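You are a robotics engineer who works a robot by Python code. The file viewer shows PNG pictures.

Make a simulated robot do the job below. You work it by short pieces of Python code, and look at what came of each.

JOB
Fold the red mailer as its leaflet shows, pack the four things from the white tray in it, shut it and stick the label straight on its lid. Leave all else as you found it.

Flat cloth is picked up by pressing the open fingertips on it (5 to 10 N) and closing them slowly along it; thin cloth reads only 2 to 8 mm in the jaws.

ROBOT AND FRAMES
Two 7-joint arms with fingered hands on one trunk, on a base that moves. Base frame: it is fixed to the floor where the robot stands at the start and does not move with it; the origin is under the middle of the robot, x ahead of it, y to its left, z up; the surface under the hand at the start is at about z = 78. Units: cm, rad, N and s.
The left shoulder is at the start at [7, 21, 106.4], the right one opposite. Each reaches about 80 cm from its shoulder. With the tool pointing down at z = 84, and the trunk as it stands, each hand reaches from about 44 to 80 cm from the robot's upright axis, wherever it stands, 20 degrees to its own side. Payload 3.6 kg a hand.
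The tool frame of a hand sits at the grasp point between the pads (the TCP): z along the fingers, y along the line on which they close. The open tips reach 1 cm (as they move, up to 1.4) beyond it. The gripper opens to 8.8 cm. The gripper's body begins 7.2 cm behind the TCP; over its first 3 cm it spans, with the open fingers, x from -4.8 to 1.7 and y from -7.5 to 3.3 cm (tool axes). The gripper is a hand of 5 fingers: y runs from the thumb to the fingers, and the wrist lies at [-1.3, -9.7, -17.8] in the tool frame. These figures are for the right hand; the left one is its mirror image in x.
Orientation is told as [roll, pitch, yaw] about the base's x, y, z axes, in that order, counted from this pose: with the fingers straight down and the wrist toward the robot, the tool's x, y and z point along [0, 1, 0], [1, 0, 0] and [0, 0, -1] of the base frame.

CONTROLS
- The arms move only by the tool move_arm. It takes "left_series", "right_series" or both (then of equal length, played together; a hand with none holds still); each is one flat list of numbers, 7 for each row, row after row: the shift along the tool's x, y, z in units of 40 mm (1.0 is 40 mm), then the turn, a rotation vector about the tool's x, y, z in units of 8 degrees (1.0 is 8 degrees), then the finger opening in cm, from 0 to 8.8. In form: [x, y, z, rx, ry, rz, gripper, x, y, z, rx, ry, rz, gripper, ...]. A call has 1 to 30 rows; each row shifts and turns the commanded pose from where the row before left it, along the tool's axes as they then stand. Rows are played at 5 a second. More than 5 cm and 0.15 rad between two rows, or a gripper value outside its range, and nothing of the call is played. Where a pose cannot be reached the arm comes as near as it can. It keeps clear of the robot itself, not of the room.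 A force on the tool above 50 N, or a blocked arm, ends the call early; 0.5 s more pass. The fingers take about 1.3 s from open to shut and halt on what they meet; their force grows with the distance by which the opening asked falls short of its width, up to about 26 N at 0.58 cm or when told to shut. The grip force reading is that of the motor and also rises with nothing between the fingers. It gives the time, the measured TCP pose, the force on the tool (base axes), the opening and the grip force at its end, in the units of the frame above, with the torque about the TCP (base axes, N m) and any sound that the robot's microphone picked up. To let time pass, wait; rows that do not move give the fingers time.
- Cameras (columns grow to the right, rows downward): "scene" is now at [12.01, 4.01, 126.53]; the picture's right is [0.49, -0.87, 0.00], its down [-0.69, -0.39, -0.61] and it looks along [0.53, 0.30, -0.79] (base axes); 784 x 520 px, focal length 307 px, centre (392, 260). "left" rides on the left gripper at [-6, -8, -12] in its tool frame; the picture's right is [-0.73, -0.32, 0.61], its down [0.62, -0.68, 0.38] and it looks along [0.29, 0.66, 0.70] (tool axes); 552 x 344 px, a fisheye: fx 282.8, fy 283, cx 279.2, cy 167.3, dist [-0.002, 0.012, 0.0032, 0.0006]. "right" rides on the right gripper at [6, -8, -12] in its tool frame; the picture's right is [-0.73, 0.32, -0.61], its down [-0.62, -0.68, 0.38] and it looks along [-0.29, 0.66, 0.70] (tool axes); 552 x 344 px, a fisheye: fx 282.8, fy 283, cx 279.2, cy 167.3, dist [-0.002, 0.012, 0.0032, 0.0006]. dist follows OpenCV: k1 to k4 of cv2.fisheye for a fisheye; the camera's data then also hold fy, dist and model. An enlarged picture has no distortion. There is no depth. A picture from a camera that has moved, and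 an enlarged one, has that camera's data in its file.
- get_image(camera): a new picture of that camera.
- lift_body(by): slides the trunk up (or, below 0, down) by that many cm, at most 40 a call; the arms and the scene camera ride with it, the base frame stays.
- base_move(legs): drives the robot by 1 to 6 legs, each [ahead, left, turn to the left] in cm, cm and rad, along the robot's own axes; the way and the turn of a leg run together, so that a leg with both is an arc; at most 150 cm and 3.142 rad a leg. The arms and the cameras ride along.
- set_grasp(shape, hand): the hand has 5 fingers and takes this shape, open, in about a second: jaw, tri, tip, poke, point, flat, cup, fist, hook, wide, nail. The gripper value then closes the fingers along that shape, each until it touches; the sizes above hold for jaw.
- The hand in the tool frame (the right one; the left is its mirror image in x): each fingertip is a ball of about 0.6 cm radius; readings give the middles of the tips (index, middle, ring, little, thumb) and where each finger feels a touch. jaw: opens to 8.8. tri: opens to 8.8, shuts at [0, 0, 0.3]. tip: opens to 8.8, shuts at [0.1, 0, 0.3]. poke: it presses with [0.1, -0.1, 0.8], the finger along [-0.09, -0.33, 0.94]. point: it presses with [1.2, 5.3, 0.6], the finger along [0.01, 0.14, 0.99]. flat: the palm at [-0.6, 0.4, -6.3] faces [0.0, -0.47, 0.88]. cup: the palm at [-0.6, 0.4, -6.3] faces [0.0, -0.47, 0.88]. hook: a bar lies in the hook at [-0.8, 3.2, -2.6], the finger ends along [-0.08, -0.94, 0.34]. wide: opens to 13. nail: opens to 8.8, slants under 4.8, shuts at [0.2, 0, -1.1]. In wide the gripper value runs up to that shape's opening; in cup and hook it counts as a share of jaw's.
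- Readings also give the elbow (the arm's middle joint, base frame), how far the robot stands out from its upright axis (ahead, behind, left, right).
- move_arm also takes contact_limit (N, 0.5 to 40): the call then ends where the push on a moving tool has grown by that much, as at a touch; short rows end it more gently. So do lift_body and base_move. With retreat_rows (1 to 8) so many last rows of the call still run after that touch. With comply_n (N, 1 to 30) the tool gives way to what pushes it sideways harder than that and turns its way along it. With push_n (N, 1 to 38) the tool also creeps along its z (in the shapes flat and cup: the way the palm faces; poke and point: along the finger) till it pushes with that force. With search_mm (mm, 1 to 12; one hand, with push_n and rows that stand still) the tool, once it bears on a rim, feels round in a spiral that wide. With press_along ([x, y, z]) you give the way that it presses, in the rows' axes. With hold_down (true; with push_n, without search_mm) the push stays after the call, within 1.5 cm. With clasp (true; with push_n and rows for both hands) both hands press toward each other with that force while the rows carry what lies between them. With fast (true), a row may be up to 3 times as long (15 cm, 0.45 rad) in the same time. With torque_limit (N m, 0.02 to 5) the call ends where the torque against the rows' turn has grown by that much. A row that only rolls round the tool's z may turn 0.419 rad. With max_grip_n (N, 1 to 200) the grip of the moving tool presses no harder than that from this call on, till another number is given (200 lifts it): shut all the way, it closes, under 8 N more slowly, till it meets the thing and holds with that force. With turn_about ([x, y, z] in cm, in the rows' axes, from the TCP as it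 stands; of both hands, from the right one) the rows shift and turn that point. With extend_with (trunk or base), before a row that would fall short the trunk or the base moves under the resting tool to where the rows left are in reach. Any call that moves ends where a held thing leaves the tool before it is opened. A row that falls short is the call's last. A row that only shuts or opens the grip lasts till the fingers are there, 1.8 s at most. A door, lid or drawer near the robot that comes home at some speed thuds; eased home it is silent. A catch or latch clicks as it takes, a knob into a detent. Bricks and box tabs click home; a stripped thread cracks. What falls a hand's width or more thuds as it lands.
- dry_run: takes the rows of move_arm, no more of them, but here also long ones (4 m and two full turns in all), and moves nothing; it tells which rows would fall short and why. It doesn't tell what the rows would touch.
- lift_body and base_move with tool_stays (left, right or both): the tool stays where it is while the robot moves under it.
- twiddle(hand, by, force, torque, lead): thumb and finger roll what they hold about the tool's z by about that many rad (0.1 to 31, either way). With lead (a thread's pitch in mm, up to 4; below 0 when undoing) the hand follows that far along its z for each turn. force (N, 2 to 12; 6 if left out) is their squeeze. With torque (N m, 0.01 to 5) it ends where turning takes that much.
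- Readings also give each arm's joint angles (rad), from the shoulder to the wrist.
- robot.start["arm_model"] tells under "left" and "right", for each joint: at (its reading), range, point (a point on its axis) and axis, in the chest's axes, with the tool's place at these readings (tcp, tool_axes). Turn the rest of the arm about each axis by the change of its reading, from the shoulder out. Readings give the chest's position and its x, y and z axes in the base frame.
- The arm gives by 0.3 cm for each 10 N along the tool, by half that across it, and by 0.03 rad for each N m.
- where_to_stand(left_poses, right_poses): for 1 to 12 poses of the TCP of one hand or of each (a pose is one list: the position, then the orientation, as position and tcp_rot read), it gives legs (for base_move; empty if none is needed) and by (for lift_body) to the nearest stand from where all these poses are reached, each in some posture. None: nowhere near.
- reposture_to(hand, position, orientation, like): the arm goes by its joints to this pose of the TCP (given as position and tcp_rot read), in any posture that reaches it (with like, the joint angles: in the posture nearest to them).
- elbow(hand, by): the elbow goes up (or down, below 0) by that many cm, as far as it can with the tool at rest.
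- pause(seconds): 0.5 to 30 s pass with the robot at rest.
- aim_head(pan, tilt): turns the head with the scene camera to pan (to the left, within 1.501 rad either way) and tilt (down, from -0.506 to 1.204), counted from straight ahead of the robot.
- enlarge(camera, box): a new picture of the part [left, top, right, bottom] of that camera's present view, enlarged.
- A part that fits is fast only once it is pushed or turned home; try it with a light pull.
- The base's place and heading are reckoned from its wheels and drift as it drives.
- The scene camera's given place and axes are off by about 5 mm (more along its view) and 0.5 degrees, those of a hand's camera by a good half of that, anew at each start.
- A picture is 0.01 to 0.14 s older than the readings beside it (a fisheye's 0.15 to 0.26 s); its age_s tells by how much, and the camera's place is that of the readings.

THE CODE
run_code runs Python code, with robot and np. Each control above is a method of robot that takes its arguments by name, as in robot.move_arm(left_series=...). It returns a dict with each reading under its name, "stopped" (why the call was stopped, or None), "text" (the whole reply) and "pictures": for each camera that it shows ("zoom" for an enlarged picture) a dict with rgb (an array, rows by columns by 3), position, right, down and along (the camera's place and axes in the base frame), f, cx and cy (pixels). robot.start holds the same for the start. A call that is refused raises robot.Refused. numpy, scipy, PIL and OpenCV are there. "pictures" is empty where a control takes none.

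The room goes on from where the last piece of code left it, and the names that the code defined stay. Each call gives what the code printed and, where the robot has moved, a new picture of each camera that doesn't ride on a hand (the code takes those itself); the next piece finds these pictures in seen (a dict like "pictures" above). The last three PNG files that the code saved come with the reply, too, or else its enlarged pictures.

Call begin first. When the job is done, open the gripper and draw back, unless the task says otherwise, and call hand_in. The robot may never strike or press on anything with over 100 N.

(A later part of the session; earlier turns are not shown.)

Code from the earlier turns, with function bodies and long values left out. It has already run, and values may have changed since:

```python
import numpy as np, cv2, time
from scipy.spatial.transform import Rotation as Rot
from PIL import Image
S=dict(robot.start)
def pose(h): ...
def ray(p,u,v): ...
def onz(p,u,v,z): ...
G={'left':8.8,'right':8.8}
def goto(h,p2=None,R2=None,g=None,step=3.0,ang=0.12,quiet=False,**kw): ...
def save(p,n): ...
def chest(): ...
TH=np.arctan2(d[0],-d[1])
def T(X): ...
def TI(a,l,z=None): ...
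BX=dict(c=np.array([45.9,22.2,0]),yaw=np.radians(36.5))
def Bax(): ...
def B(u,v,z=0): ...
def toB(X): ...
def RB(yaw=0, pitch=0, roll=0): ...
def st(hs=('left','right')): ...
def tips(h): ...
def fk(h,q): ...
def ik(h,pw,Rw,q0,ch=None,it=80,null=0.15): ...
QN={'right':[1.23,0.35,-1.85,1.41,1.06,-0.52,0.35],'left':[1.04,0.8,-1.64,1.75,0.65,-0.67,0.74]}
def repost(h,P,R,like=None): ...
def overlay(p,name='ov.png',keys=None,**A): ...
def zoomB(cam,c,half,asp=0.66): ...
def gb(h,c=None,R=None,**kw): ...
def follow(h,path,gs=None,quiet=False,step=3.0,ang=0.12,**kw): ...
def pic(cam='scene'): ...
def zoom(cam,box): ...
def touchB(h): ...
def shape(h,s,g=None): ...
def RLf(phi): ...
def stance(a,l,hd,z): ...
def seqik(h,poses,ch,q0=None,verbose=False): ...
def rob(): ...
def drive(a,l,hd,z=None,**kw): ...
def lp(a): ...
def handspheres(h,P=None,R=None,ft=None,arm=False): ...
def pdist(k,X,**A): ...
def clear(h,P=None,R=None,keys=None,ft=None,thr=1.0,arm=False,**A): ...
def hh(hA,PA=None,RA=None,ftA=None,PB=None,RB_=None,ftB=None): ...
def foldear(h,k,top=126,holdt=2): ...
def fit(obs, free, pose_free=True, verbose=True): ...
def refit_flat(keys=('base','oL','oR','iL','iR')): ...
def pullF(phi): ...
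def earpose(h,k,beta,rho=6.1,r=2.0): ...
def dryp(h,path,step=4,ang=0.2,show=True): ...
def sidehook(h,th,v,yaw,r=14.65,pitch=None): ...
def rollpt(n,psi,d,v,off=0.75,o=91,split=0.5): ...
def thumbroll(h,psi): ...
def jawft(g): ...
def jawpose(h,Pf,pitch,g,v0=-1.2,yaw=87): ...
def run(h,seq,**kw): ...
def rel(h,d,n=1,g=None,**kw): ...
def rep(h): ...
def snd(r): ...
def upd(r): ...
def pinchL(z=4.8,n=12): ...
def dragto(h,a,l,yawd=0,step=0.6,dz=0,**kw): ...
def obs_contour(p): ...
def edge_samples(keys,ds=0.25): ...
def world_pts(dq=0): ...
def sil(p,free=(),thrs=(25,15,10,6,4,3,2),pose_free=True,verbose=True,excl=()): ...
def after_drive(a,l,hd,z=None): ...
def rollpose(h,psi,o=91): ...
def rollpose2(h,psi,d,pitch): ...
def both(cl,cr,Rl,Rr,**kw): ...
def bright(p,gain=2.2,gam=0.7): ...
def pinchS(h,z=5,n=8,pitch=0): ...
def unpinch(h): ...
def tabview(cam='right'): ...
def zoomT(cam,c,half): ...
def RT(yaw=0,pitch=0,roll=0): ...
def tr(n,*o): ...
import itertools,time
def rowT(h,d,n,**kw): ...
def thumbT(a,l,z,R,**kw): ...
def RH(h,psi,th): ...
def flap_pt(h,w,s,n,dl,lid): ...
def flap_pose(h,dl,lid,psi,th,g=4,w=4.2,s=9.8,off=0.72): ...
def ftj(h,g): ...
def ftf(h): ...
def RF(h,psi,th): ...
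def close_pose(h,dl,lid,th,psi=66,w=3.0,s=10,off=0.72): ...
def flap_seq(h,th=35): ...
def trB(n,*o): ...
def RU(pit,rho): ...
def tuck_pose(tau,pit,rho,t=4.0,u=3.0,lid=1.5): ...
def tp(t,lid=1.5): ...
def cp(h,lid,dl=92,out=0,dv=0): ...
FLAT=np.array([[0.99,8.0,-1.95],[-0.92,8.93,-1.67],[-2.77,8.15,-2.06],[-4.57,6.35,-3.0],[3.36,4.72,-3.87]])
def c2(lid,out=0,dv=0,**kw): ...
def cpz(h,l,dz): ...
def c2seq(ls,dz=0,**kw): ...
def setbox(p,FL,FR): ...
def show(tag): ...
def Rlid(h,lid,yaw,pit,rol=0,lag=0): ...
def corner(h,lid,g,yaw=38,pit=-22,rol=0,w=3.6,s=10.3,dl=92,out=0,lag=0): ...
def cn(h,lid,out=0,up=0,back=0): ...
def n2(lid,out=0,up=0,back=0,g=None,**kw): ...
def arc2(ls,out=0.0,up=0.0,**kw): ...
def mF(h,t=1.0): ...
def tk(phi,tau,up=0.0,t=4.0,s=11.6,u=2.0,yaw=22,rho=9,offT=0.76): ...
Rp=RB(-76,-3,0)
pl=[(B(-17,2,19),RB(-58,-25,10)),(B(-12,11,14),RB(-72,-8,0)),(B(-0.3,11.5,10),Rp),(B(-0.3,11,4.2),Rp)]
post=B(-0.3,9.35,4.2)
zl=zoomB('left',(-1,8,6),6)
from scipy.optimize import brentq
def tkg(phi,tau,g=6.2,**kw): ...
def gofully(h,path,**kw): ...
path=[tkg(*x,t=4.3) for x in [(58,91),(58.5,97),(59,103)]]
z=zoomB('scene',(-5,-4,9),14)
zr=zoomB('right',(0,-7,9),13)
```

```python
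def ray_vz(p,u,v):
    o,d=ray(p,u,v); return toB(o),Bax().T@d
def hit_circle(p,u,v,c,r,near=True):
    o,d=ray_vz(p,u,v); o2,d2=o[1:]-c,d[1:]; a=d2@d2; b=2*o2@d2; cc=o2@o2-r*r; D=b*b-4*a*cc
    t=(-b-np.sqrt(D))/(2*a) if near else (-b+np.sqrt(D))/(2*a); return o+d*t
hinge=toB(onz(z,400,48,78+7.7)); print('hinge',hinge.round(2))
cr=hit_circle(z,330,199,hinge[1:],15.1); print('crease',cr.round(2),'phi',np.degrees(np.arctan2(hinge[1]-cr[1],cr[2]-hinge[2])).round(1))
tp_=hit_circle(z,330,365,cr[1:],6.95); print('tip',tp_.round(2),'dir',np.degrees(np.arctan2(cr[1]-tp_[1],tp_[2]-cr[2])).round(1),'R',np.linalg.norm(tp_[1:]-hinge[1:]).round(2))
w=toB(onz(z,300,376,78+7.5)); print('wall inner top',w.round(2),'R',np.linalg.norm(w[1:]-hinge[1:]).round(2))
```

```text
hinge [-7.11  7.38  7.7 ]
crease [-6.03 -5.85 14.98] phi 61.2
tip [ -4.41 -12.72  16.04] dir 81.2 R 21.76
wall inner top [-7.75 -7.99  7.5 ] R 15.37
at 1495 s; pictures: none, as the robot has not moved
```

```python
tp_=hit_circle(z,330,365,cr[1:],6.95,near=False); print('tip',tp_.round(2),'dir',np.degrees(np.arctan2(cr[1]-tp_[1],tp_[2]-cr[2])).round(1),'R',np.linalg.norm(tp_[1:]-hinge[1:]).round(2))
r=rel('right',(0,0.45,0.05),2,contact_limit=9); print(st()); print(touchB('right'))
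z=zoomB('scene',(-5,-4,9),14); save(bright(z,2.2),'z.png')
zr=zoomB('right',(0,-7,9),13); save(bright(zr,2.2),'zr.png')
```

```text
tip [-6.57 -7.97  8.37] dir 162.2 R 15.37
L B [-0.37  8.94  4.19] yaw,pitch,roll [-76.1  -2.6   0.1] F(B) [-0.8  2.6  1.5] w 1.06 q [ 1.44  0.26 -2.19  0.76 -0.32  0.76  1.67] elbowT [ 27.  19. 114.]
R B [ 0.73 -3.61 12.82] yaw,pitch,roll [ 22.2 -17.    2.8] F(B) [-0.5 -3.6  1.5] w 6.42 q [ 1.24  0.34 -1.69  1.9   0.26 -1.2   1.48] elbowT [ 29. -36. 109.]
None
[None, None, None, None, array([ 2.12, -6.53, 11.34])]
at 1496 s; pictures: scene, z.png, zr.png
```

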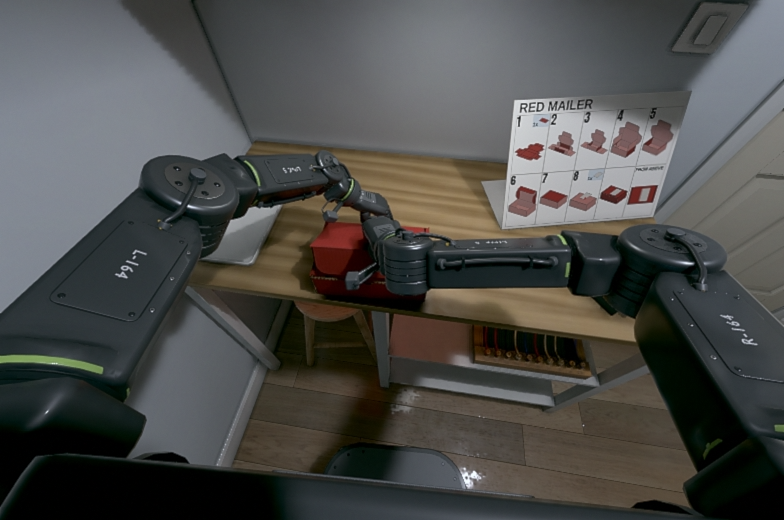

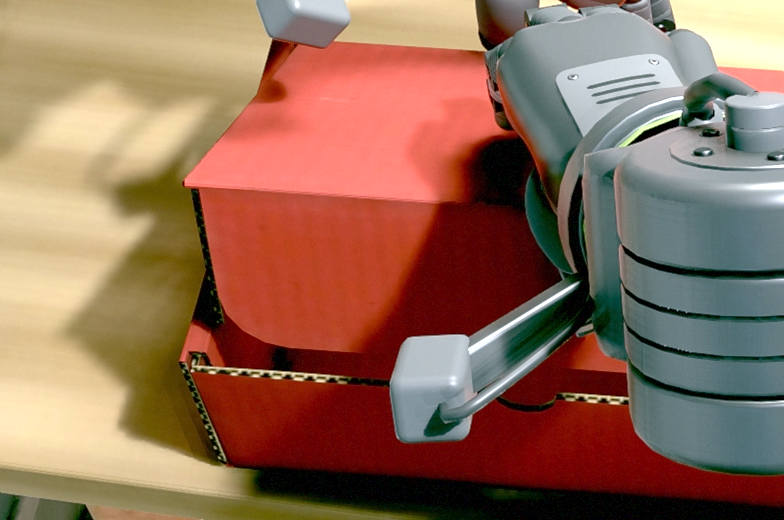

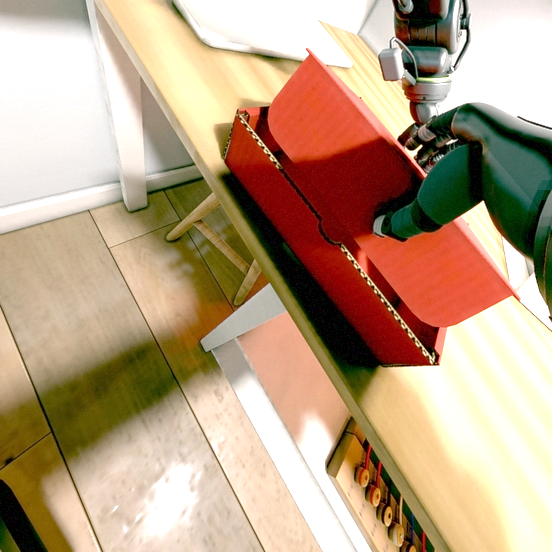

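```python
def about_hinge(h,deg,hv=7.45,hz=7.65,frac=1.0):
    P,R=pose(h); c=B(0,hv,hz); Q=Rot.from_rotvec(np.radians(deg)*Bax()[:,0]).as_matrix(); Q2=Rot.from_rotvec(np.radians(deg*frac)*Bax()[:,0]).as_matrix()
    return c+Q@(P-c),Q2@R
path=[about_hinge('right',d) for d in (3,6,9.5)]
print(dryp('right',path))
r=follow('right',path,step=0.3,ang=0.04,contact_limit=7); print(touchB('right'))
z=zoomB('scene',(-5,-4,8),14); save(bright(z,2.2),'z.png')
zr=zoomB('right',(0,-7,8),13); save(bright(zr,2.2),'zr.png')
```

```text
3 every row is in reach
True
    left_touch : [None, None, None, None, [-0.73, -2.82, -3.61]]
    right_touch : [None, None, None, None, [-0.15, -3.23, 0.46]]
R B [ 0.68 -4.3  10.93] yaw,pitch,roll [ 23.8 -25.8  -1.2] F(B) [ 1.  -2.9  1.7] w 6.15 q [ 1.15  0.34 -1.75  1.92 -0.04 -1.25  1.56] elbowT [ 28. -36. 107.]
[None, None, None, None, array([ 1.92, -6.72,  9.11])]
at 1499 s; pictures: scene, z.png, zr.png
```

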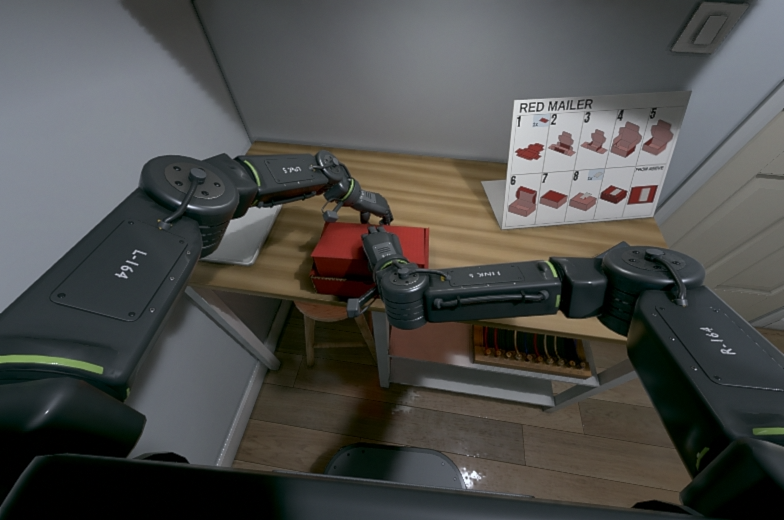

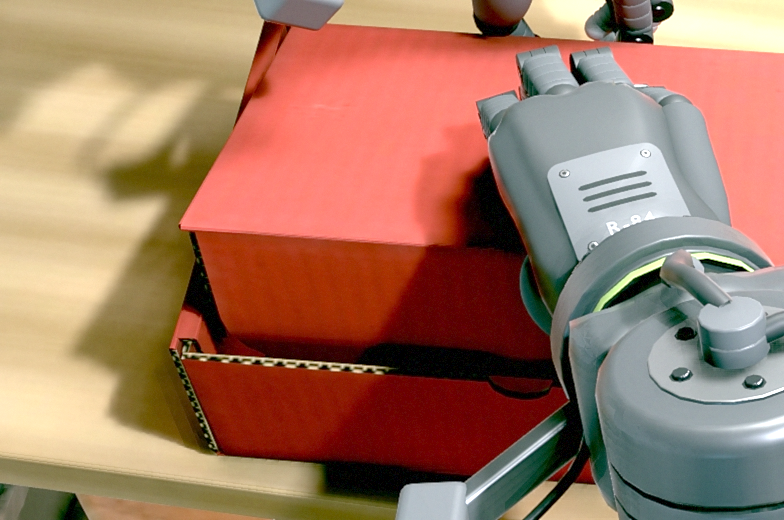

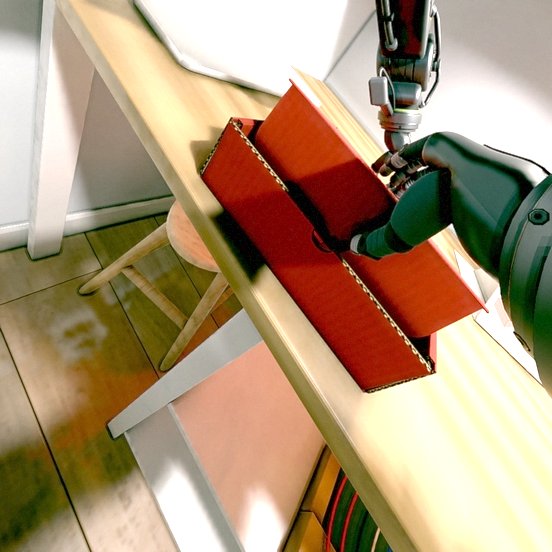

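```python
def about_pt(h,c,deg):
    P,R=pose(h); Q=Rot.from_rotvec(np.radians(deg)*Bax()[:,0]).as_matrix(); return c+Q@(P-c),Q@R
print(tips('right').round(1))
c=B(*tips('right')[0])
path=[about_pt('right',c,-d) for d in (8,16,24,32,40)]
print(dryp('right',path))
r=gofully('right',path,step=0.6,ang=0.08,contact_limit=7); print(st()); print(tips('right').round(1),touchB('right'))
z=zoomB('scene',(0,-2,8),20); save(bright(z,2.0),'z.png')
```

```text
[[-1.1 -1.3 12.1]
 [ 0.1 -0.8 12.3]
 [ 1.4 -0.2 12.7]
 [ 2.8 -0.2 13.8]
 [ 2.  -7.3  9.1]]
5 every row is in reach
True
L B [-0.34  8.96  4.14] yaw,pitch,roll [-76.   -2.8   0.2] F(B) [-0.3 -0.3  0.5] w 1.15 q [ 1.44  0.27 -2.2   0.77 -0.32  0.75  1.67] elbowT [ 27.  19. 113.]
R B [ 0.68 -4.25 13.11] yaw,pitch,roll [21.7 11.4 14.1] F(B) [-1.2  2.6  3.9] w 6.21 q [ 1.32  0.31 -1.56  1.66  1.03 -1.12  1.18] elbowT [ 30. -35. 112.]
None
[[-1.1 -1.2 12.1]
 [ 0.1 -0.6 11.9]
 [ 1.4 -0.  11.8]
 [ 2.8  0.8 12.7]
 [ 1.9 -7.8 13.5]] [None, array([ 0.38, -0.73, 11.19]), None, None, None]
at 1504 s; pictures: scene, z.png
```

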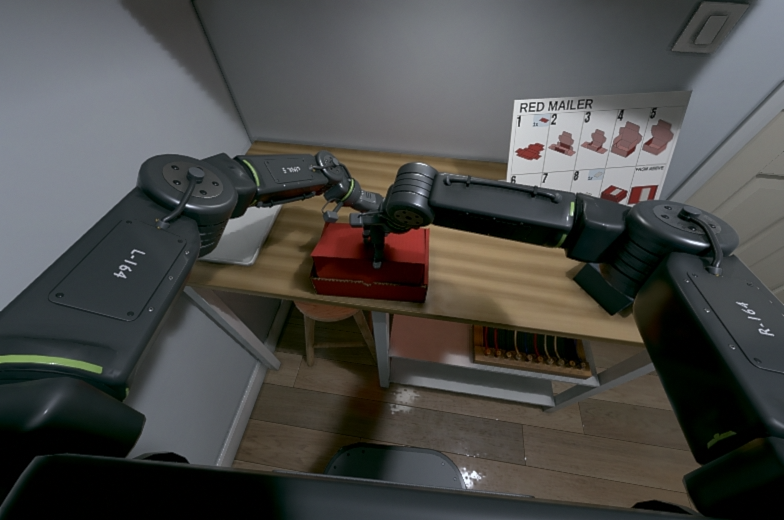

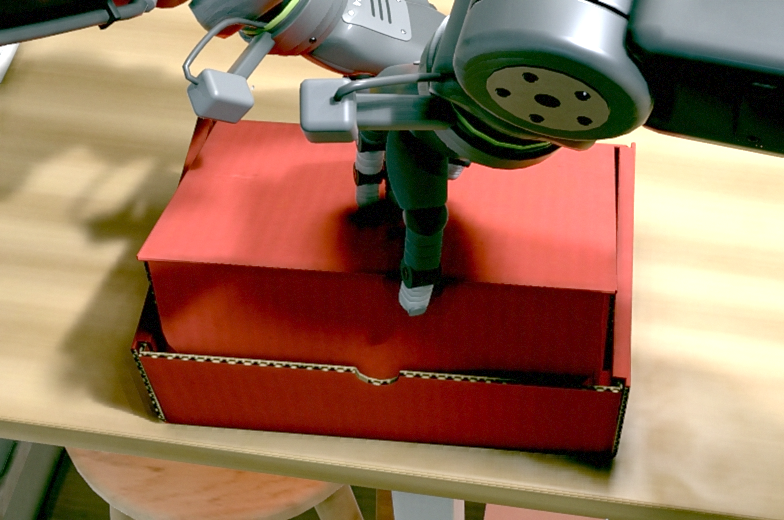

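```python
c0=B(*tips('right')[1]); P0,R0_=pose('right'); hc=B(0,7.45,7.65)
def lidstep(d):
    Q=Rot.from_rotvec(np.radians(d)*Bax()[:,0]).as_matrix(); c=hc+Q@(c0-hc); Q2=Rot.from_rotvec(np.radians(d*0.15)*Bax()[:,0]).as_matrix()
    return c+Q2@(P0-c0),Q2@R0_
for d in (5,10,15,19,22):
    r=gofully('right',[lidstep(d)],step=0.25,contact_limit=8); print(d,tips('right')[:3,2].round(2),mF('right',0.6))
    if r['stopped']: break
z=zoomB('scene',(0,-2,7),20); save(bright(z,2.0),'z.png')
zr=zoomB('right',(0,-5,7),13); save(bright(zr,1.6),'zr.png')
```

```text
5 [11.4  11.14 11.12] [0.53 2.16 2.96]
10 [10.66 10.38 10.4 ] [0.75 0.06 3.61]
15 [9.91 9.67 9.66] [ 0.77 -0.11  2.59]
19 [9.17 9.01 8.95] [-0.92  0.94  1.93]
22 [8.9  8.6  8.69] [0.26 0.66 1.66]
at 1513 s; pictures: scene, z.png, zr.png
```

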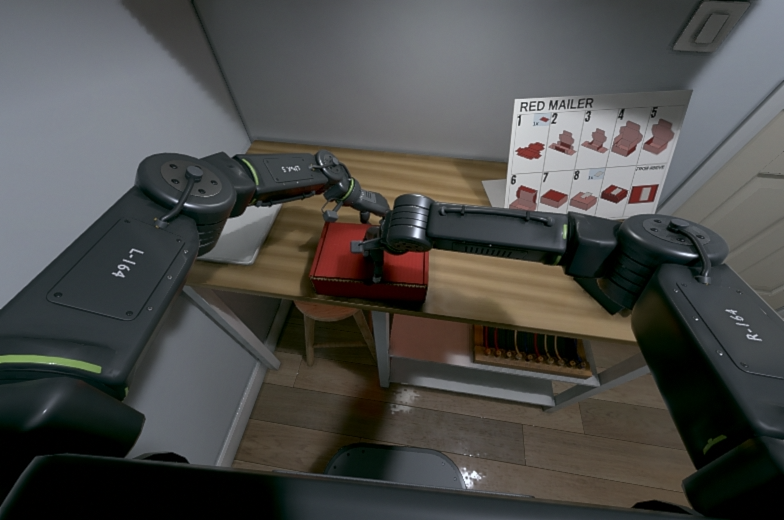

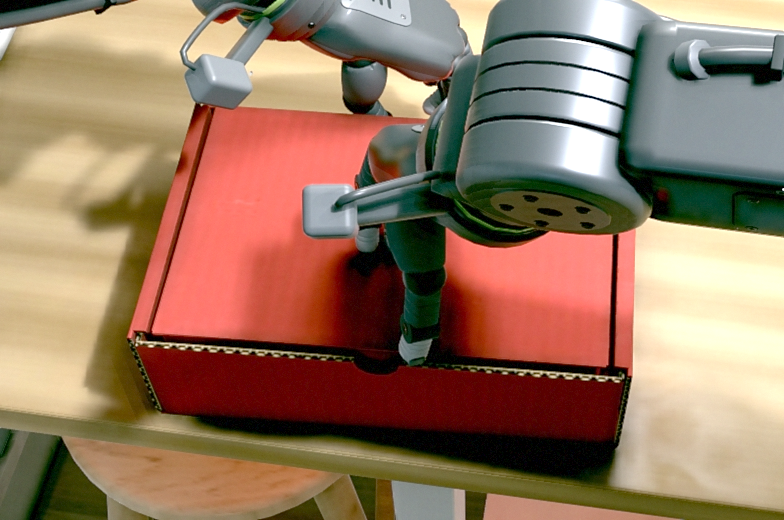

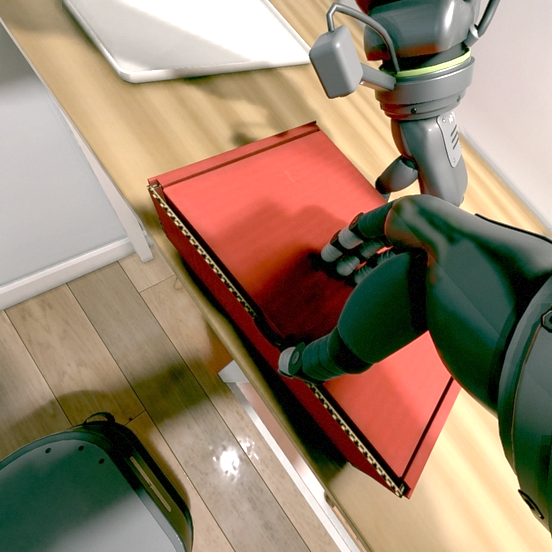

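```python
for i in range(7):
    r=rel('right',(0,0,-0.15),1); F=mF('right',0.6); print(tips('right')[:3,2].round(2),F)
    if F[2]>5.5: break
z1=zoomB('scene',(0,-2,7),20); save(bright(z1,2.0),'z1.png')
rel('right',(0,0,1.2),4); print(mF('right'),touchB('right'))
rel('right',(0,0,4),3)
gb('right',(19,-10,17),RB(45,-25,-10))
z=zoomB('scene',(0,-2,7),20); save(bright(z,2.0),'z.png')
zr=zoomB('right',(2,-3,6),15); save(bright(zr,1.6),'zr.png')
```

```text
[8.9  8.71 8.69] [ 0.18 -0.06  2.47]
[8.65 8.46 8.44] [ 0.48 -0.3   2.86]
[8.59 8.43 8.33] [0.65 0.25 3.26]
[8.5  8.29 8.25] [-1.66 -0.54  6.6 ]
[-0.13 -0.1  -0.31] [None, None, None, None, None]
R B [19.36 -9.85 17.09] yaw,pitch,roll [ 45.5 -24.9 -10.3] F(B) [-0.3 -0.1 -0.5] w 6.22 q [ 1.19  1.16 -1.68  2.44  0.07 -0.75  1.1 ] elbowT [ 16. -56. 113.]
at 1524 s; pictures: scene, z1.png, z.png, zr.png
```

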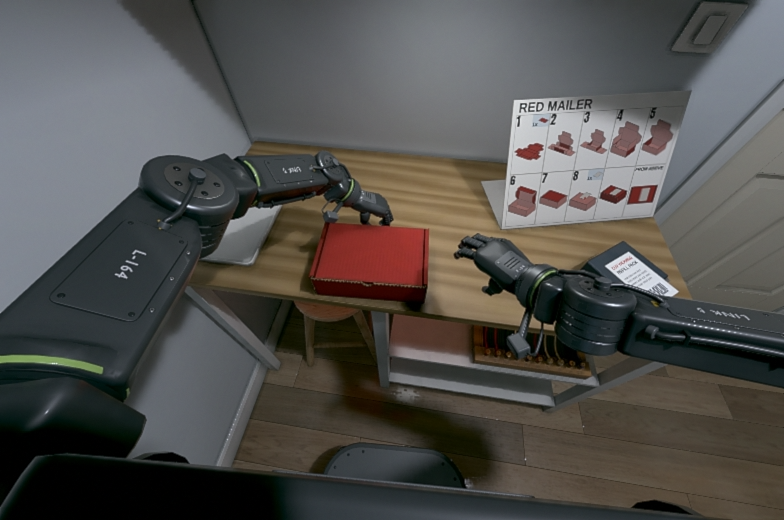

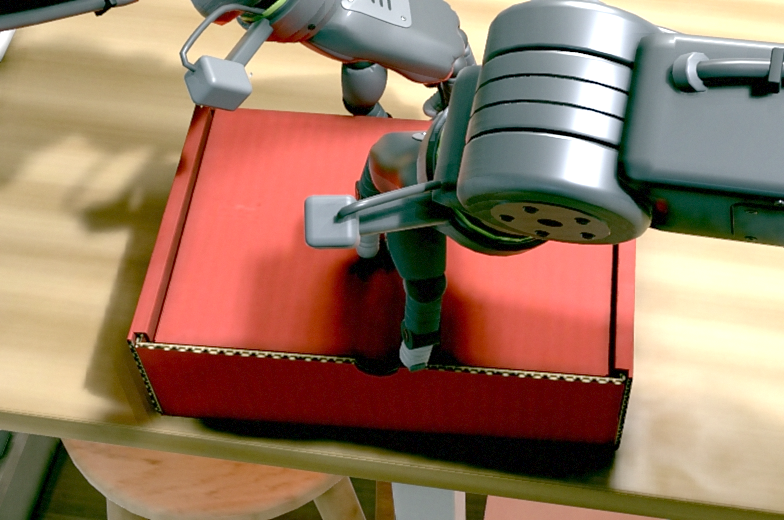

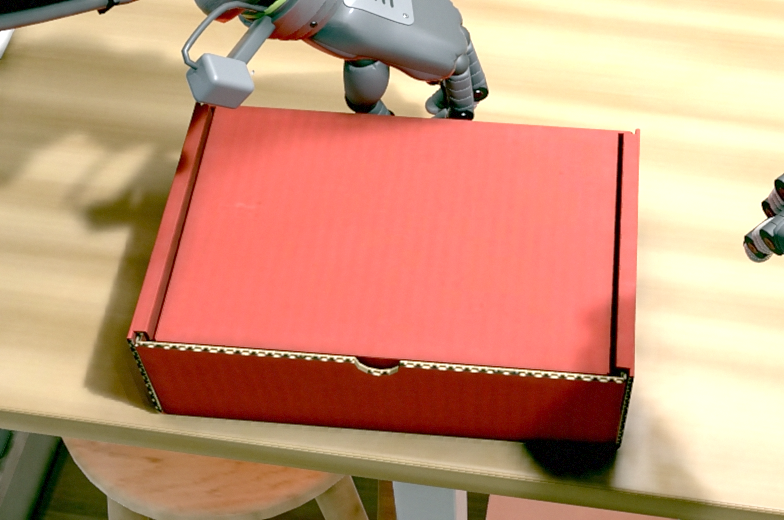

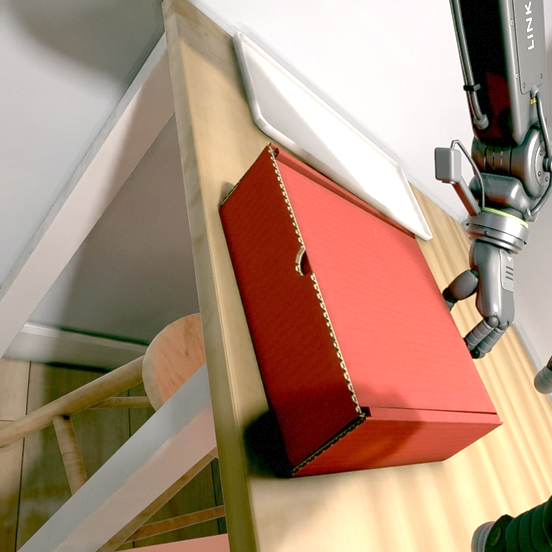

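```python
rel('left',(0,1.5,0),2); rel('left',(0,0,11),4)
path=[(B(-12,6,18),RB(-60,-8,0)),(B(-20,-8,20),RB(-35,-5,0))]
print(dryp('left',path)); follow('left',path)
gb('right',(14,-14,16),RB(45,-25,-10))
r=upd(robot.aim_head(pan=-0.55,tilt=0.8))
zl=zoomT('scene',(72,-52,86),22); save(bright(zl,1.1),'zl.png')
zd=zoomT('scene',(47,-54,84),14); save(bright(zd,1.1),'zd.png')
```

```text
9 every row is in reach
True
L B [-19.95  -8.19  19.94] yaw,pitch,roll [-35.1  -5.1   0. ] F(B) [-0.3  0.7  1.4] w 1.2 q [ 0.18  0.93  0.04  2.13 -1.92  1.35  3.01] elbowT [  2.  37. 102.]
R B [ 13.99 -13.69  15.77] yaw,pitch,roll [ 44.8 -24.8 -10. ] F(B) [ 0.1  0.4 -0.4] w 6.22 q [ 1.1   0.96 -1.71  2.51 -0.08 -1.03  1.18] elbowT [ 20. -53. 110.]
at 1533 s; pictures: scene, zl.png, zd.png
```

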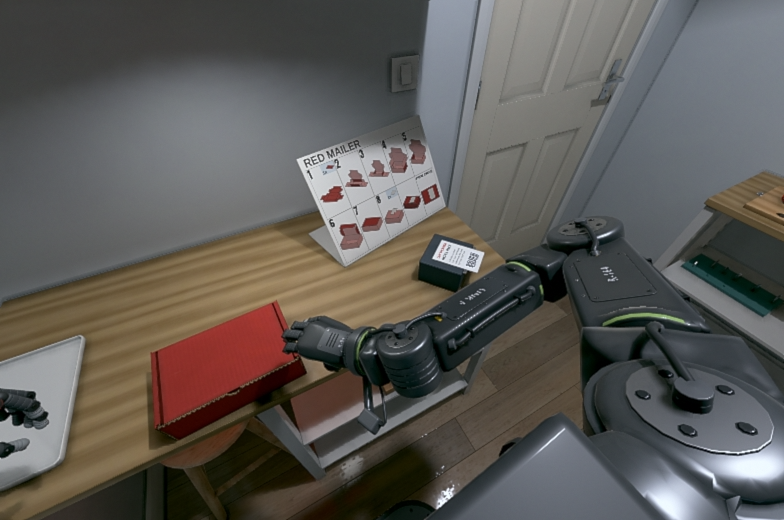

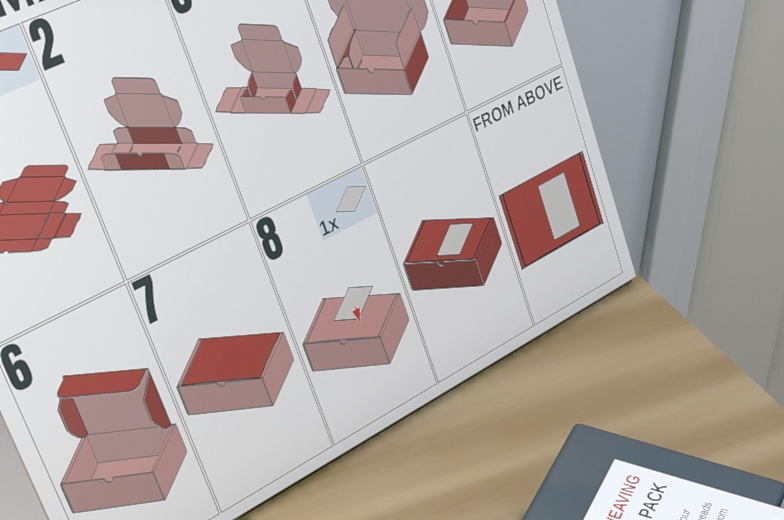

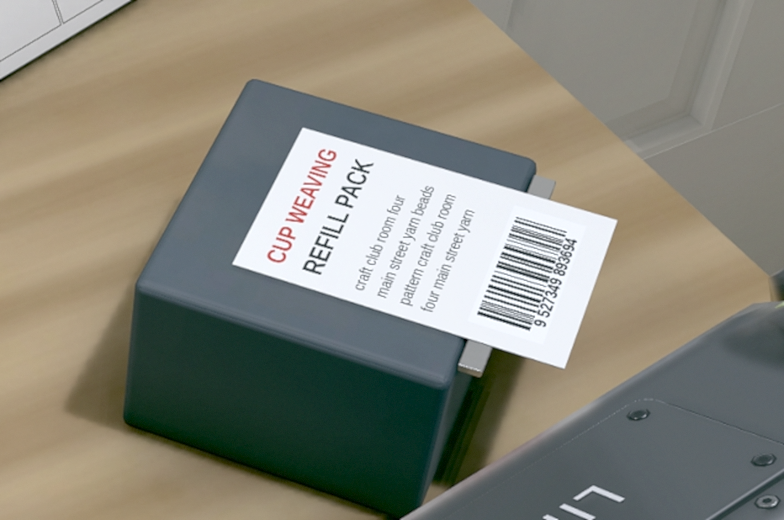

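```python
p=pic('scene')
zz=zoom('scene',[398,172,452,218]); save(zz,'zz.png'); print(zz['rgb'].shape)
```

```text
(520, 784, 3)
at 1533 s; pictures: zz.png
```

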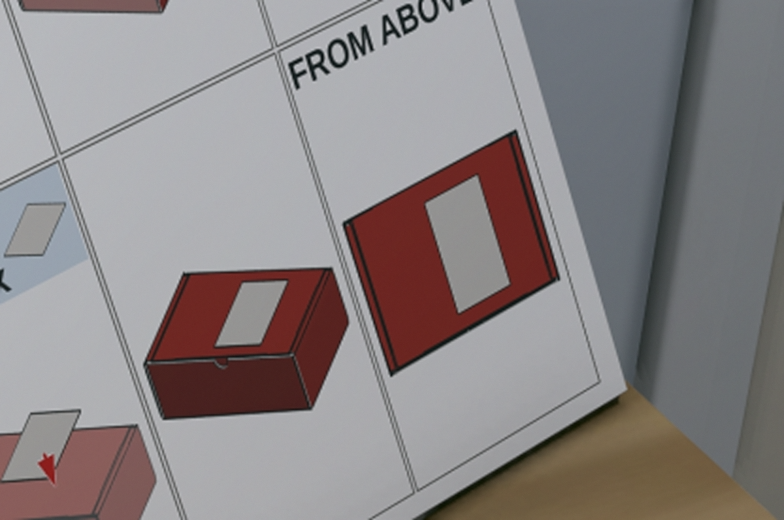

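```python
src=np.float32([(343,223),(516,130),(560,279),(391,376)]); dst=np.float32([(-12.07,7.8),(12.07,7.8),(12.07,-7.8),(-12.07,-7.8)])
Hm=cv2.getPerspectiveTransform(src,dst)
lab=cv2.perspectiveTransform(np.float32([[(424,204),(478,175),(511,284),(458,315),(469,329)]]),Hm)[0]; print(lab.round(2),lab[:4].mean(0).round(2))
S_=np.array([[28,0,392],[0,-28,260],[0,0,1]]); im=cv2.warpPerspective(zz['rgb'],S_@Hm,(784,520),flags=cv2.INTER_CUBIC)
im=np.ascontiguousarray(im)
for u in range(-12,13,2): cv2.line(im,(392+28*u,505),(392+28*u,519),(0,0,255),1); cv2.putText(im,str(u),(386+28*u,500),0,0.4,(0,0,255),1)
Image.fromarray(im).save('rect.png')
print([T(onz(zd,u,v,85.1)).round(2) for u,v in [(302,127),(617,219),(566,369),(232,264)]])
```

```text
[[-1.88  5.65]
 [ 5.72  5.63]
 [ 5.75 -5.72]
 [-1.87 -5.8 ]
 [-1.06 -7.6 ]] [ 1.93 -0.06]
[array([ 53.46, -54.19,  85.1 ]), array([ 44.38, -61.22,  85.1 ]), array([ 39.59, -55.14,  85.1 ]), array([ 48.71, -48.09,  85.1 ])]
at 1533 s; pictures: rect.png
```

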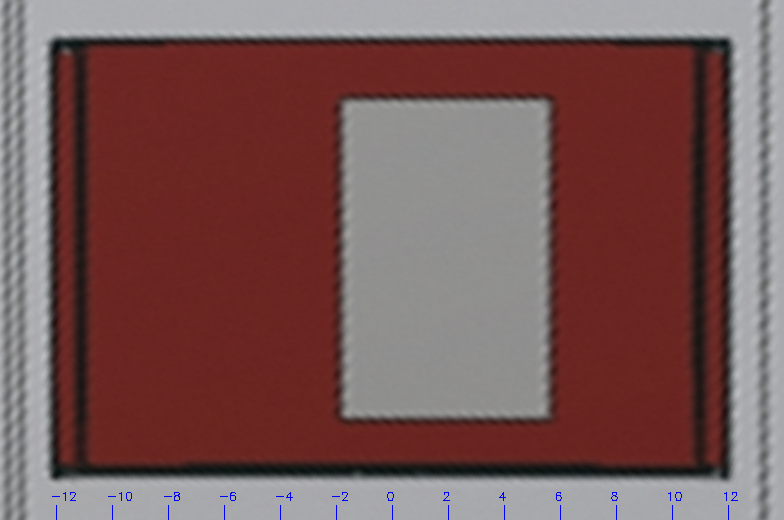

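```python
gb('right',(12,-16,22),RB(45,-25,-10),quiet=True)
r=upd(robot.aim_head(pan=-1.35,tilt=0.65))
p1=pic('scene'); save(bright(p1,1.3),'p1.png')
print(rob())
```

```text
[ -7.92  -9.96   3.54 119.26]
at 1536 s; pictures: scene, p1.png
```

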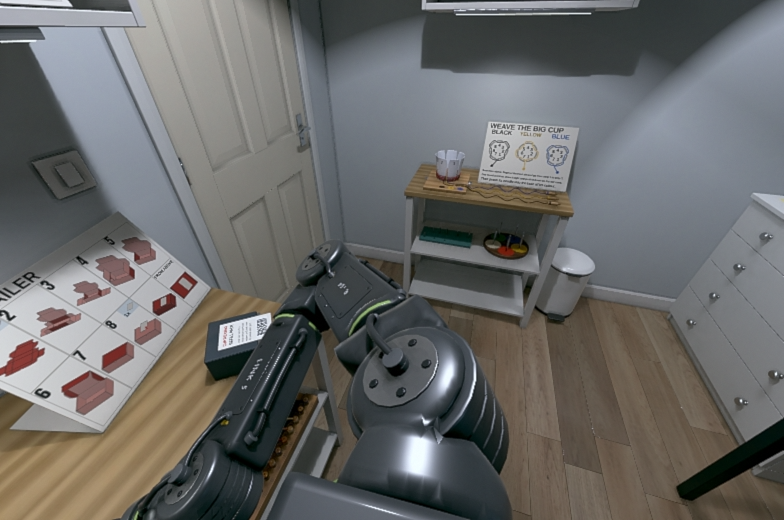

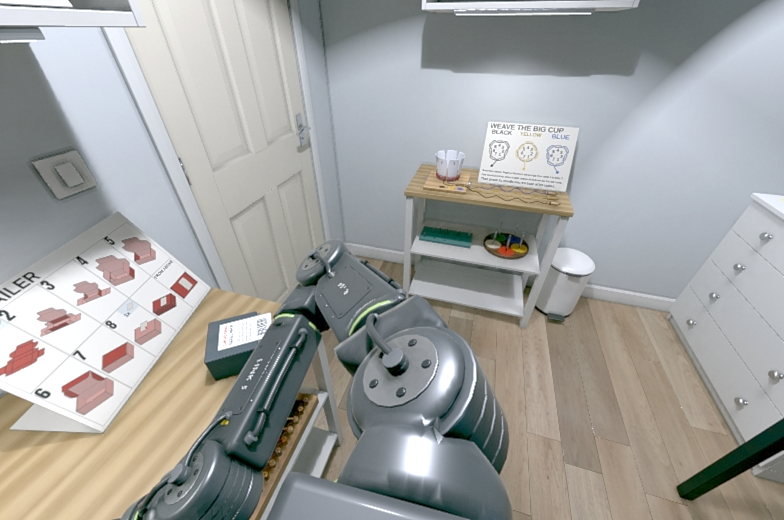

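```python
for n,(u,v) in dict(cart1=(525,327),cart2=(405,300),dres1=(668,312),dres2=(738,450),leg=(684,494),bin=(555,320),tableleg=(338,445)).items(): print(n,T(onz(p1,u,v,0)).round())
r=upd(robot.aim_head(pan=-1.5,tilt=0.9))
p2=pic('scene'); save(bright(p2,1.3),'p2.png')
```

```text
cart1 [ -41. -160.    0.]
cart2 [  33. -161.    0.]
dres1 [-129. -199.    0.]
dres2 [-124. -114.    0.]
leg [-96. -90.   0.]
bin [ -59. -171.    0.]
tableleg [ 38. -68.   0.]
at 1537 s; pictures: scene, p2.png
```

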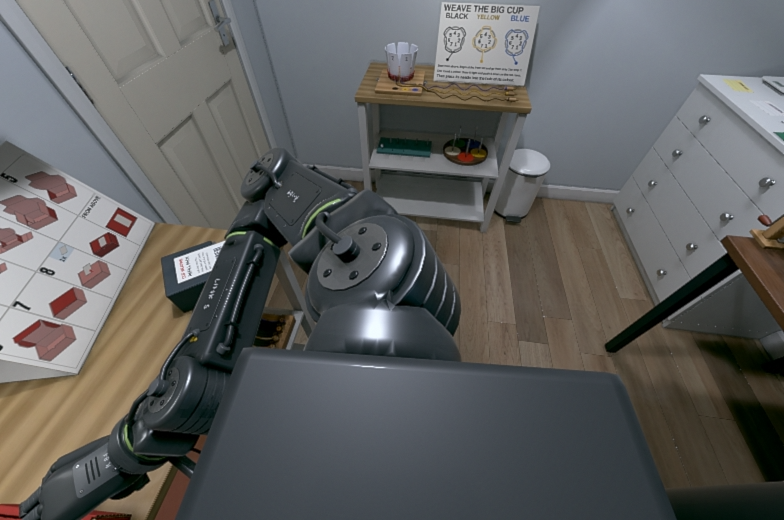

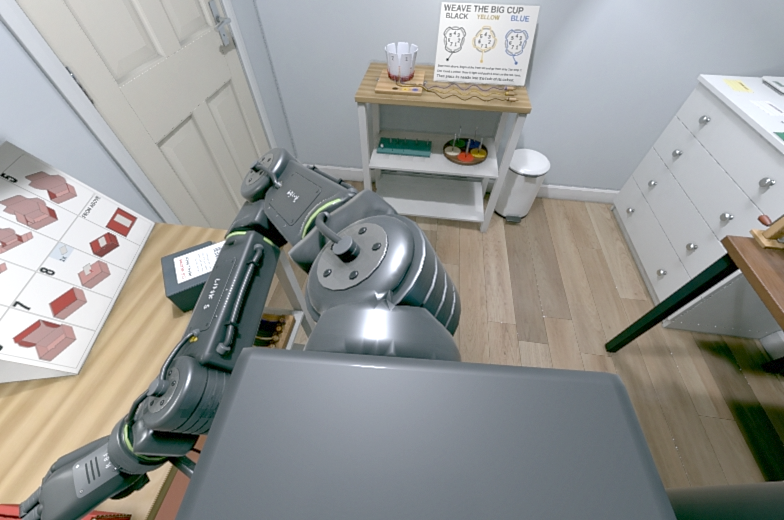

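```python
r=upd(robot.aim_head(pan=0.0,tilt=0.95))
P,R=B(-19,-10,24),RB(-30,-5,-5)
q,e,m,el=ik('left',P,R,QN['left']); print(q,e,m,T(el))
q0=np.array(S['left_joint angles']); c,C=chest()
for s in np.linspace(0,1,9):
    pp,RR,pts,axs=fk('left',q0+(q-q0)*s); Pw=c+C@pp; print(toB(Pw).round(1),T(Pw).round(),clear('left',Pw,C@RR,thr=4,lid=90,tuck=90),T(c+C@pts[3]).round())
def RL(hd,pit,rho=0,base=None):
    # label pinch: hd = label heading in table frame, rho = extra hand heading, pit = hand pitch
    return Rot.from_euler('z',np.radians(rho)).as_matrix()@RT(hd,pit,0)
pick=[(TI(37.5,-61.6,87),RL(37.8,-72)),(TI(42.9,-57.4,85.1),RL(37.8,-72)),(TI(40,-59.7,91),RL(37.8,-72))]
for a,l,hd,z in itertools.product((-25,-18),(-70,-58),(15,30),(108,116)):
    E,w,em=seqik('right',pick,stance(a,l,hd,z)); print('pick',a,l,hd,z,round(E,1),round(w,2))
for bl,a,l,hd,z in [(1.5,-18,-9,0,112),(1.5,-22,-9,5,112),(1.5,-16,-9,10,116),(-8,-16,-10,0,112),(-8,-16,-10,-8,112),(-8,-20,-10,0,112),(-8,-16,-10,0,118),(-13,-16,-10,-5,112)]:
    ch=stance(a,l,hd,z)
    E,w,em=seqik('right',[(TI(40,bl-1.9,92),RL(2,-72)),(TI(43.7,bl-1.9,88.2),RL(2,-58)),(TI(37,bl-1.9,89),RL(2,-58))],ch)
    E2,w2,em2=seqik('left',[(TI(52,bl-1.9,92),RT(-50,-10)),(TI(52,bl-1.9,86.5),RT(-50,-10))],ch)
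    print('place',bl,a,l,hd,z,round(E,1),round(w,2),'|',round(E2,1),round(w2,2),round(em2))
```

```text
[ 1.29  1.52 -1.3   2.2   1.53 -0.83  0.17] 2.5864145986817697e-14 0.3154879280257612 [  0.09  42.04 118.86]
[-19.9  -8.3  20.2] [36. 21. 98.] {} [  2.  36. 102.]
[-11.1  -8.8  25.7] [ 36.  12. 104.] {} [  4.  38. 104.]
[-5.5 -9.9 32.4] [ 35.   7. 110.] {} [  5.  39. 107.]
[-3.6 -9.2 38.6] [ 36.   5. 117.] {} [  6.  39. 109.]
[-4.7 -6.  42.2] [ 39.   6. 120.] {} [  6.  40. 112.]
[-8.2 -2.  41.4] [ 43.  10. 119.] {} [  5.  41. 114.]
[-12.7  -0.1  36.4] [ 44.  14. 114.] {} [  4.  41. 116.]
[-16.9  -2.8  29.5] [ 42.  18. 108.] {} [  2.  42. 118.]
[-19. -10.  24.] [ 34.  20. 102.] {} [  0.  42. 119.]
pick -25 -70 15 108 0.0 0.37
pick -25 -70 15 116 0.0 0.32
pick -25 -70 30 108 0.0 0.47
pick -25 -70 30 116 0.0 0.41
pick -25 -58 15 108 0.0 0.71
pick -25 -58 15 116 0.0 0.63
pick -25 -58 30 108 0.0 0.61
pick -25 -58 30 116 0.0 0.58
pick -18 -70 15 108 0.0 0.34
pick -18 -70 15 116 0.0 0.31
pick -18 -70 30 108 0.0 0.44
pick -18 -70 30 116 0.0 0.38
pick -18 -58 15 108 0.0 0.53
pick -18 -58 15 116 0.0 0.55
pick -18 -58 30 108 0.0 0.37
pick -18 -58 30 116 0.0 0.33
place 1.5 -18 -9 0 112 0.0 0.33 | 0.0 0.54 21
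place 1.5 -22 -9 5 112 0.0 0.38 | 3.1 0.17 11
place 1.5 -16 -9 10 116 0.0 0.41 | 0.0 0.4 18
place -8 -16 -10 0 112 0.0 0.47 | 0.0 0.61 17
place -8 -16 -10 -8 112 0.0 0.42 | 0.0 0.64 19
place -8 -20 -10 0 112 0.0 0.49 | 0.0 0.36 11
place -8 -16 -10 0 118 0.0 0.47 | 0.0 0.6 16
place -13 -16 -10 -5 112 0.0 0.54 | 0.0 0.63 15
at 1539 s; pictures: scene
```

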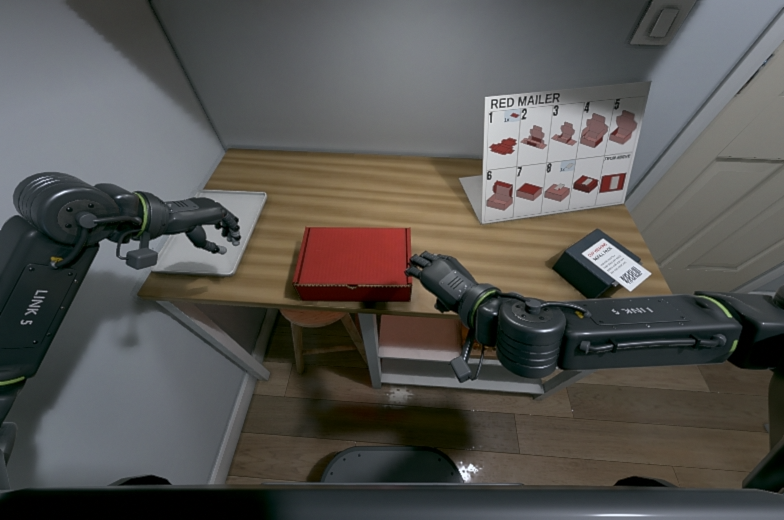

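```python
gb('right',(26,-12,24),RB(30,-20,0),quiet=True)
try:
    repost('left',P,R,like=q)
except robot.Refused as e: print('refused',e)
print(st())
def RHt(h,psi,th,hd=0):
    old=BX['yaw']; BX['yaw']=TH+np.radians(hd); R=RF(h,psi,th); BX['yaw']=old; return R
Rk=RHt('right',70,12,13.8)
def kpose(a,l,z): return TI(a,l,z)-Rk@FLAT[1],Rk
ks=[kpose(70,-77,90),kpose(77.5,-73,82.5),kpose(77.5,-65,82.5)]
for a,l,hd,z in itertools.product((-10,-4),(-60,-50),(0,10),(110,116)):
    E,w,em=seqik('right',ks,stance(a,l,hd,z)); print('push',a,l,hd,z,round(E,1),round(w,2))
print([T(P_+Rk@[-1.3,-9.7,-17.8]).round() for P_,_ in ks])
```

```text
target q [ 1.17  1.52 -1.18  2.2   1.52 -0.84  0.17] 0.0 0.32 [  0.09  42.04 118.68]
L B [-19.12 -10.    23.94] yaw,pitch,roll [-30.1  -5.2  -5.2] F(B) [-0.4  0.  -0.4] w 1.16 q [ 0.99  1.52 -1.    2.21  1.52 -0.84  0.17] elbowT [ -0.  42. 118.]
L B [-19.12 -10.    23.94] yaw,pitch,roll [-30.1  -5.2  -5.2] F(B) [-0.4  0.  -0.4] w 1.16 q [ 0.99  1.52 -1.    2.21  1.52 -0.84  0.17] elbowT [ -0.  42. 118.]
R B [ 13.97 -13.55  16.19] yaw,pitch,roll [ 44.6 -25.3  -9.7] F(B) [-0.7  0.  -0.3] w 6.22 q [ 1.1   0.96 -1.7   2.51 -0.07 -1.02  1.18] elbowT [ 20. -53. 110.]
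None
push -10 -60 0 110 6.4 0.02
push -10 -60 0 116 9.1 0.24
push -10 -60 10 110 2.5 0.18
push -10 -60 10 116 5.4 0.17
push -10 -50 0 110 8.3 0.31
push -10 -50 0 116 11.3 0.31
push -10 -50 10 110 4.7 0.17
push -10 -50 10 116 7.8 0.16
push -4 -60 0 110 0.0 0.34
push -4 -60 0 116 2.7 0.18
push -4 -60 10 110 0.0 0.65
push -4 -60 10 116 0.0 0.46
push -4 -50 0 110 1.8 0.21
push -4 -50 0 116 4.7 0.17
push -4 -50 10 110 0.0 0.4
push -4 -50 10 116 1.6 0.22
[array([ 50., -91.,  94.]), array([ 58., -87.,  87.]), array([ 58., -79.,  87.])]
at 1543 s; pictures: scene
```

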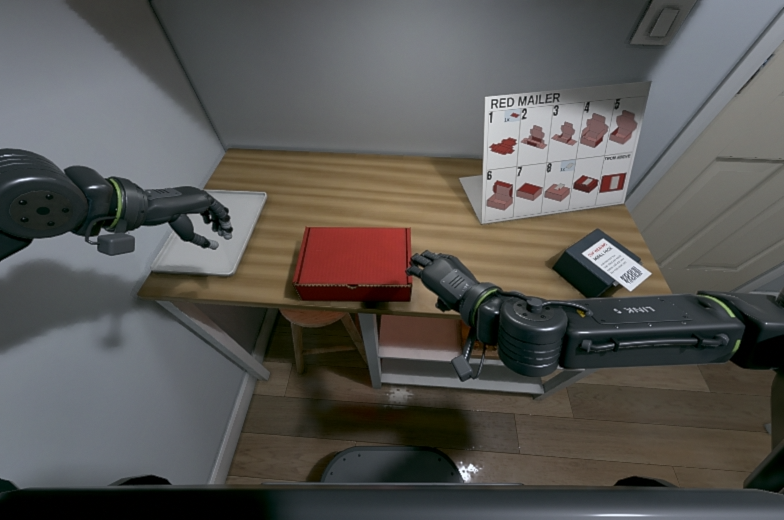

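```python
gb('right',(19,-5,23),RB(40,-15,0))
shape('right','flat')
after_drive(-4,-60,10,112)
print(st())
```

```text
R B [19.05 -5.09 22.98] yaw,pitch,roll [ 40.2 -14.8  -0.1] F(B) [ 0.3 -0.4  0.1] w 6.22 q [ 1.53  1.06 -1.67  2.25  0.86 -0.74  0.81] elbowT [ 20. -55. 119.]
left [ 26.34 -11.75  16.38] {} elbow [ -2.  -7. 111.] wristT [ 25. -20. 111.]
right [63.71 -2.61 15.39] {} elbow [  28. -102.  111.] wristT [ 36. -73. 108.]
L B [-19.1   -9.99  23.95] yaw,pitch,roll [-30.   -5.1  -5.2] F(B) [ 0.3 -0.3  0.1] w 1.16 q [ 0.98  1.52 -1.    2.21  1.51 -0.83  0.18] elbowT [ -0.  42. 119.]
R B [19.05 -5.11 22.96] yaw,pitch,roll [ 40.2 -14.8  -0.1] F(B) [ 1.3 -0.2  0.1] w 8.08 q [ 1.53  1.06 -1.67  2.25  0.86 -0.74  0.81] elbowT [ 20. -55. 119.]
None
at 1545 s; pictures: scene
```

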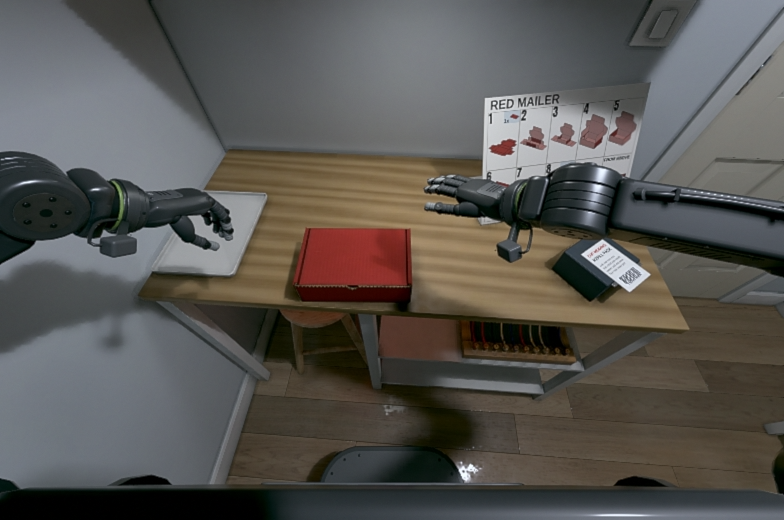

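```python
drive(-5,-60,10,113,contact_limit=10)
r=upd(robot.aim_head(pan=-0.1,tilt=0.75))
path=[(TI(52,-82,95),RHt('right',70,25,20))]
if dryp('right',path): follow('right',path,contact_limit=5)
p1=pic('scene')
zk=zoomT('scene',(70,-48,84),36); save(bright(zk,1.2),'zk.png')
s0=robot.start['pictures']['scene']; save(bright(s0,1.2),'s0.png')
```

```text
robot [ -5.05 -59.67   9.61 113.06]
9 every row is in reach
R B [83.78  3.05 16.94] yaw,pitch,roll [-4.5 23.1 81. ] F(B) [1.  0.3 0. ] w 0.0 q [ 1.    1.44 -1.34  1.66  2.88 -0.53  0.2 ] elbowT [  16. -107.  110.]
at 1571 s; pictures: scene, zk.png, s0.png
```

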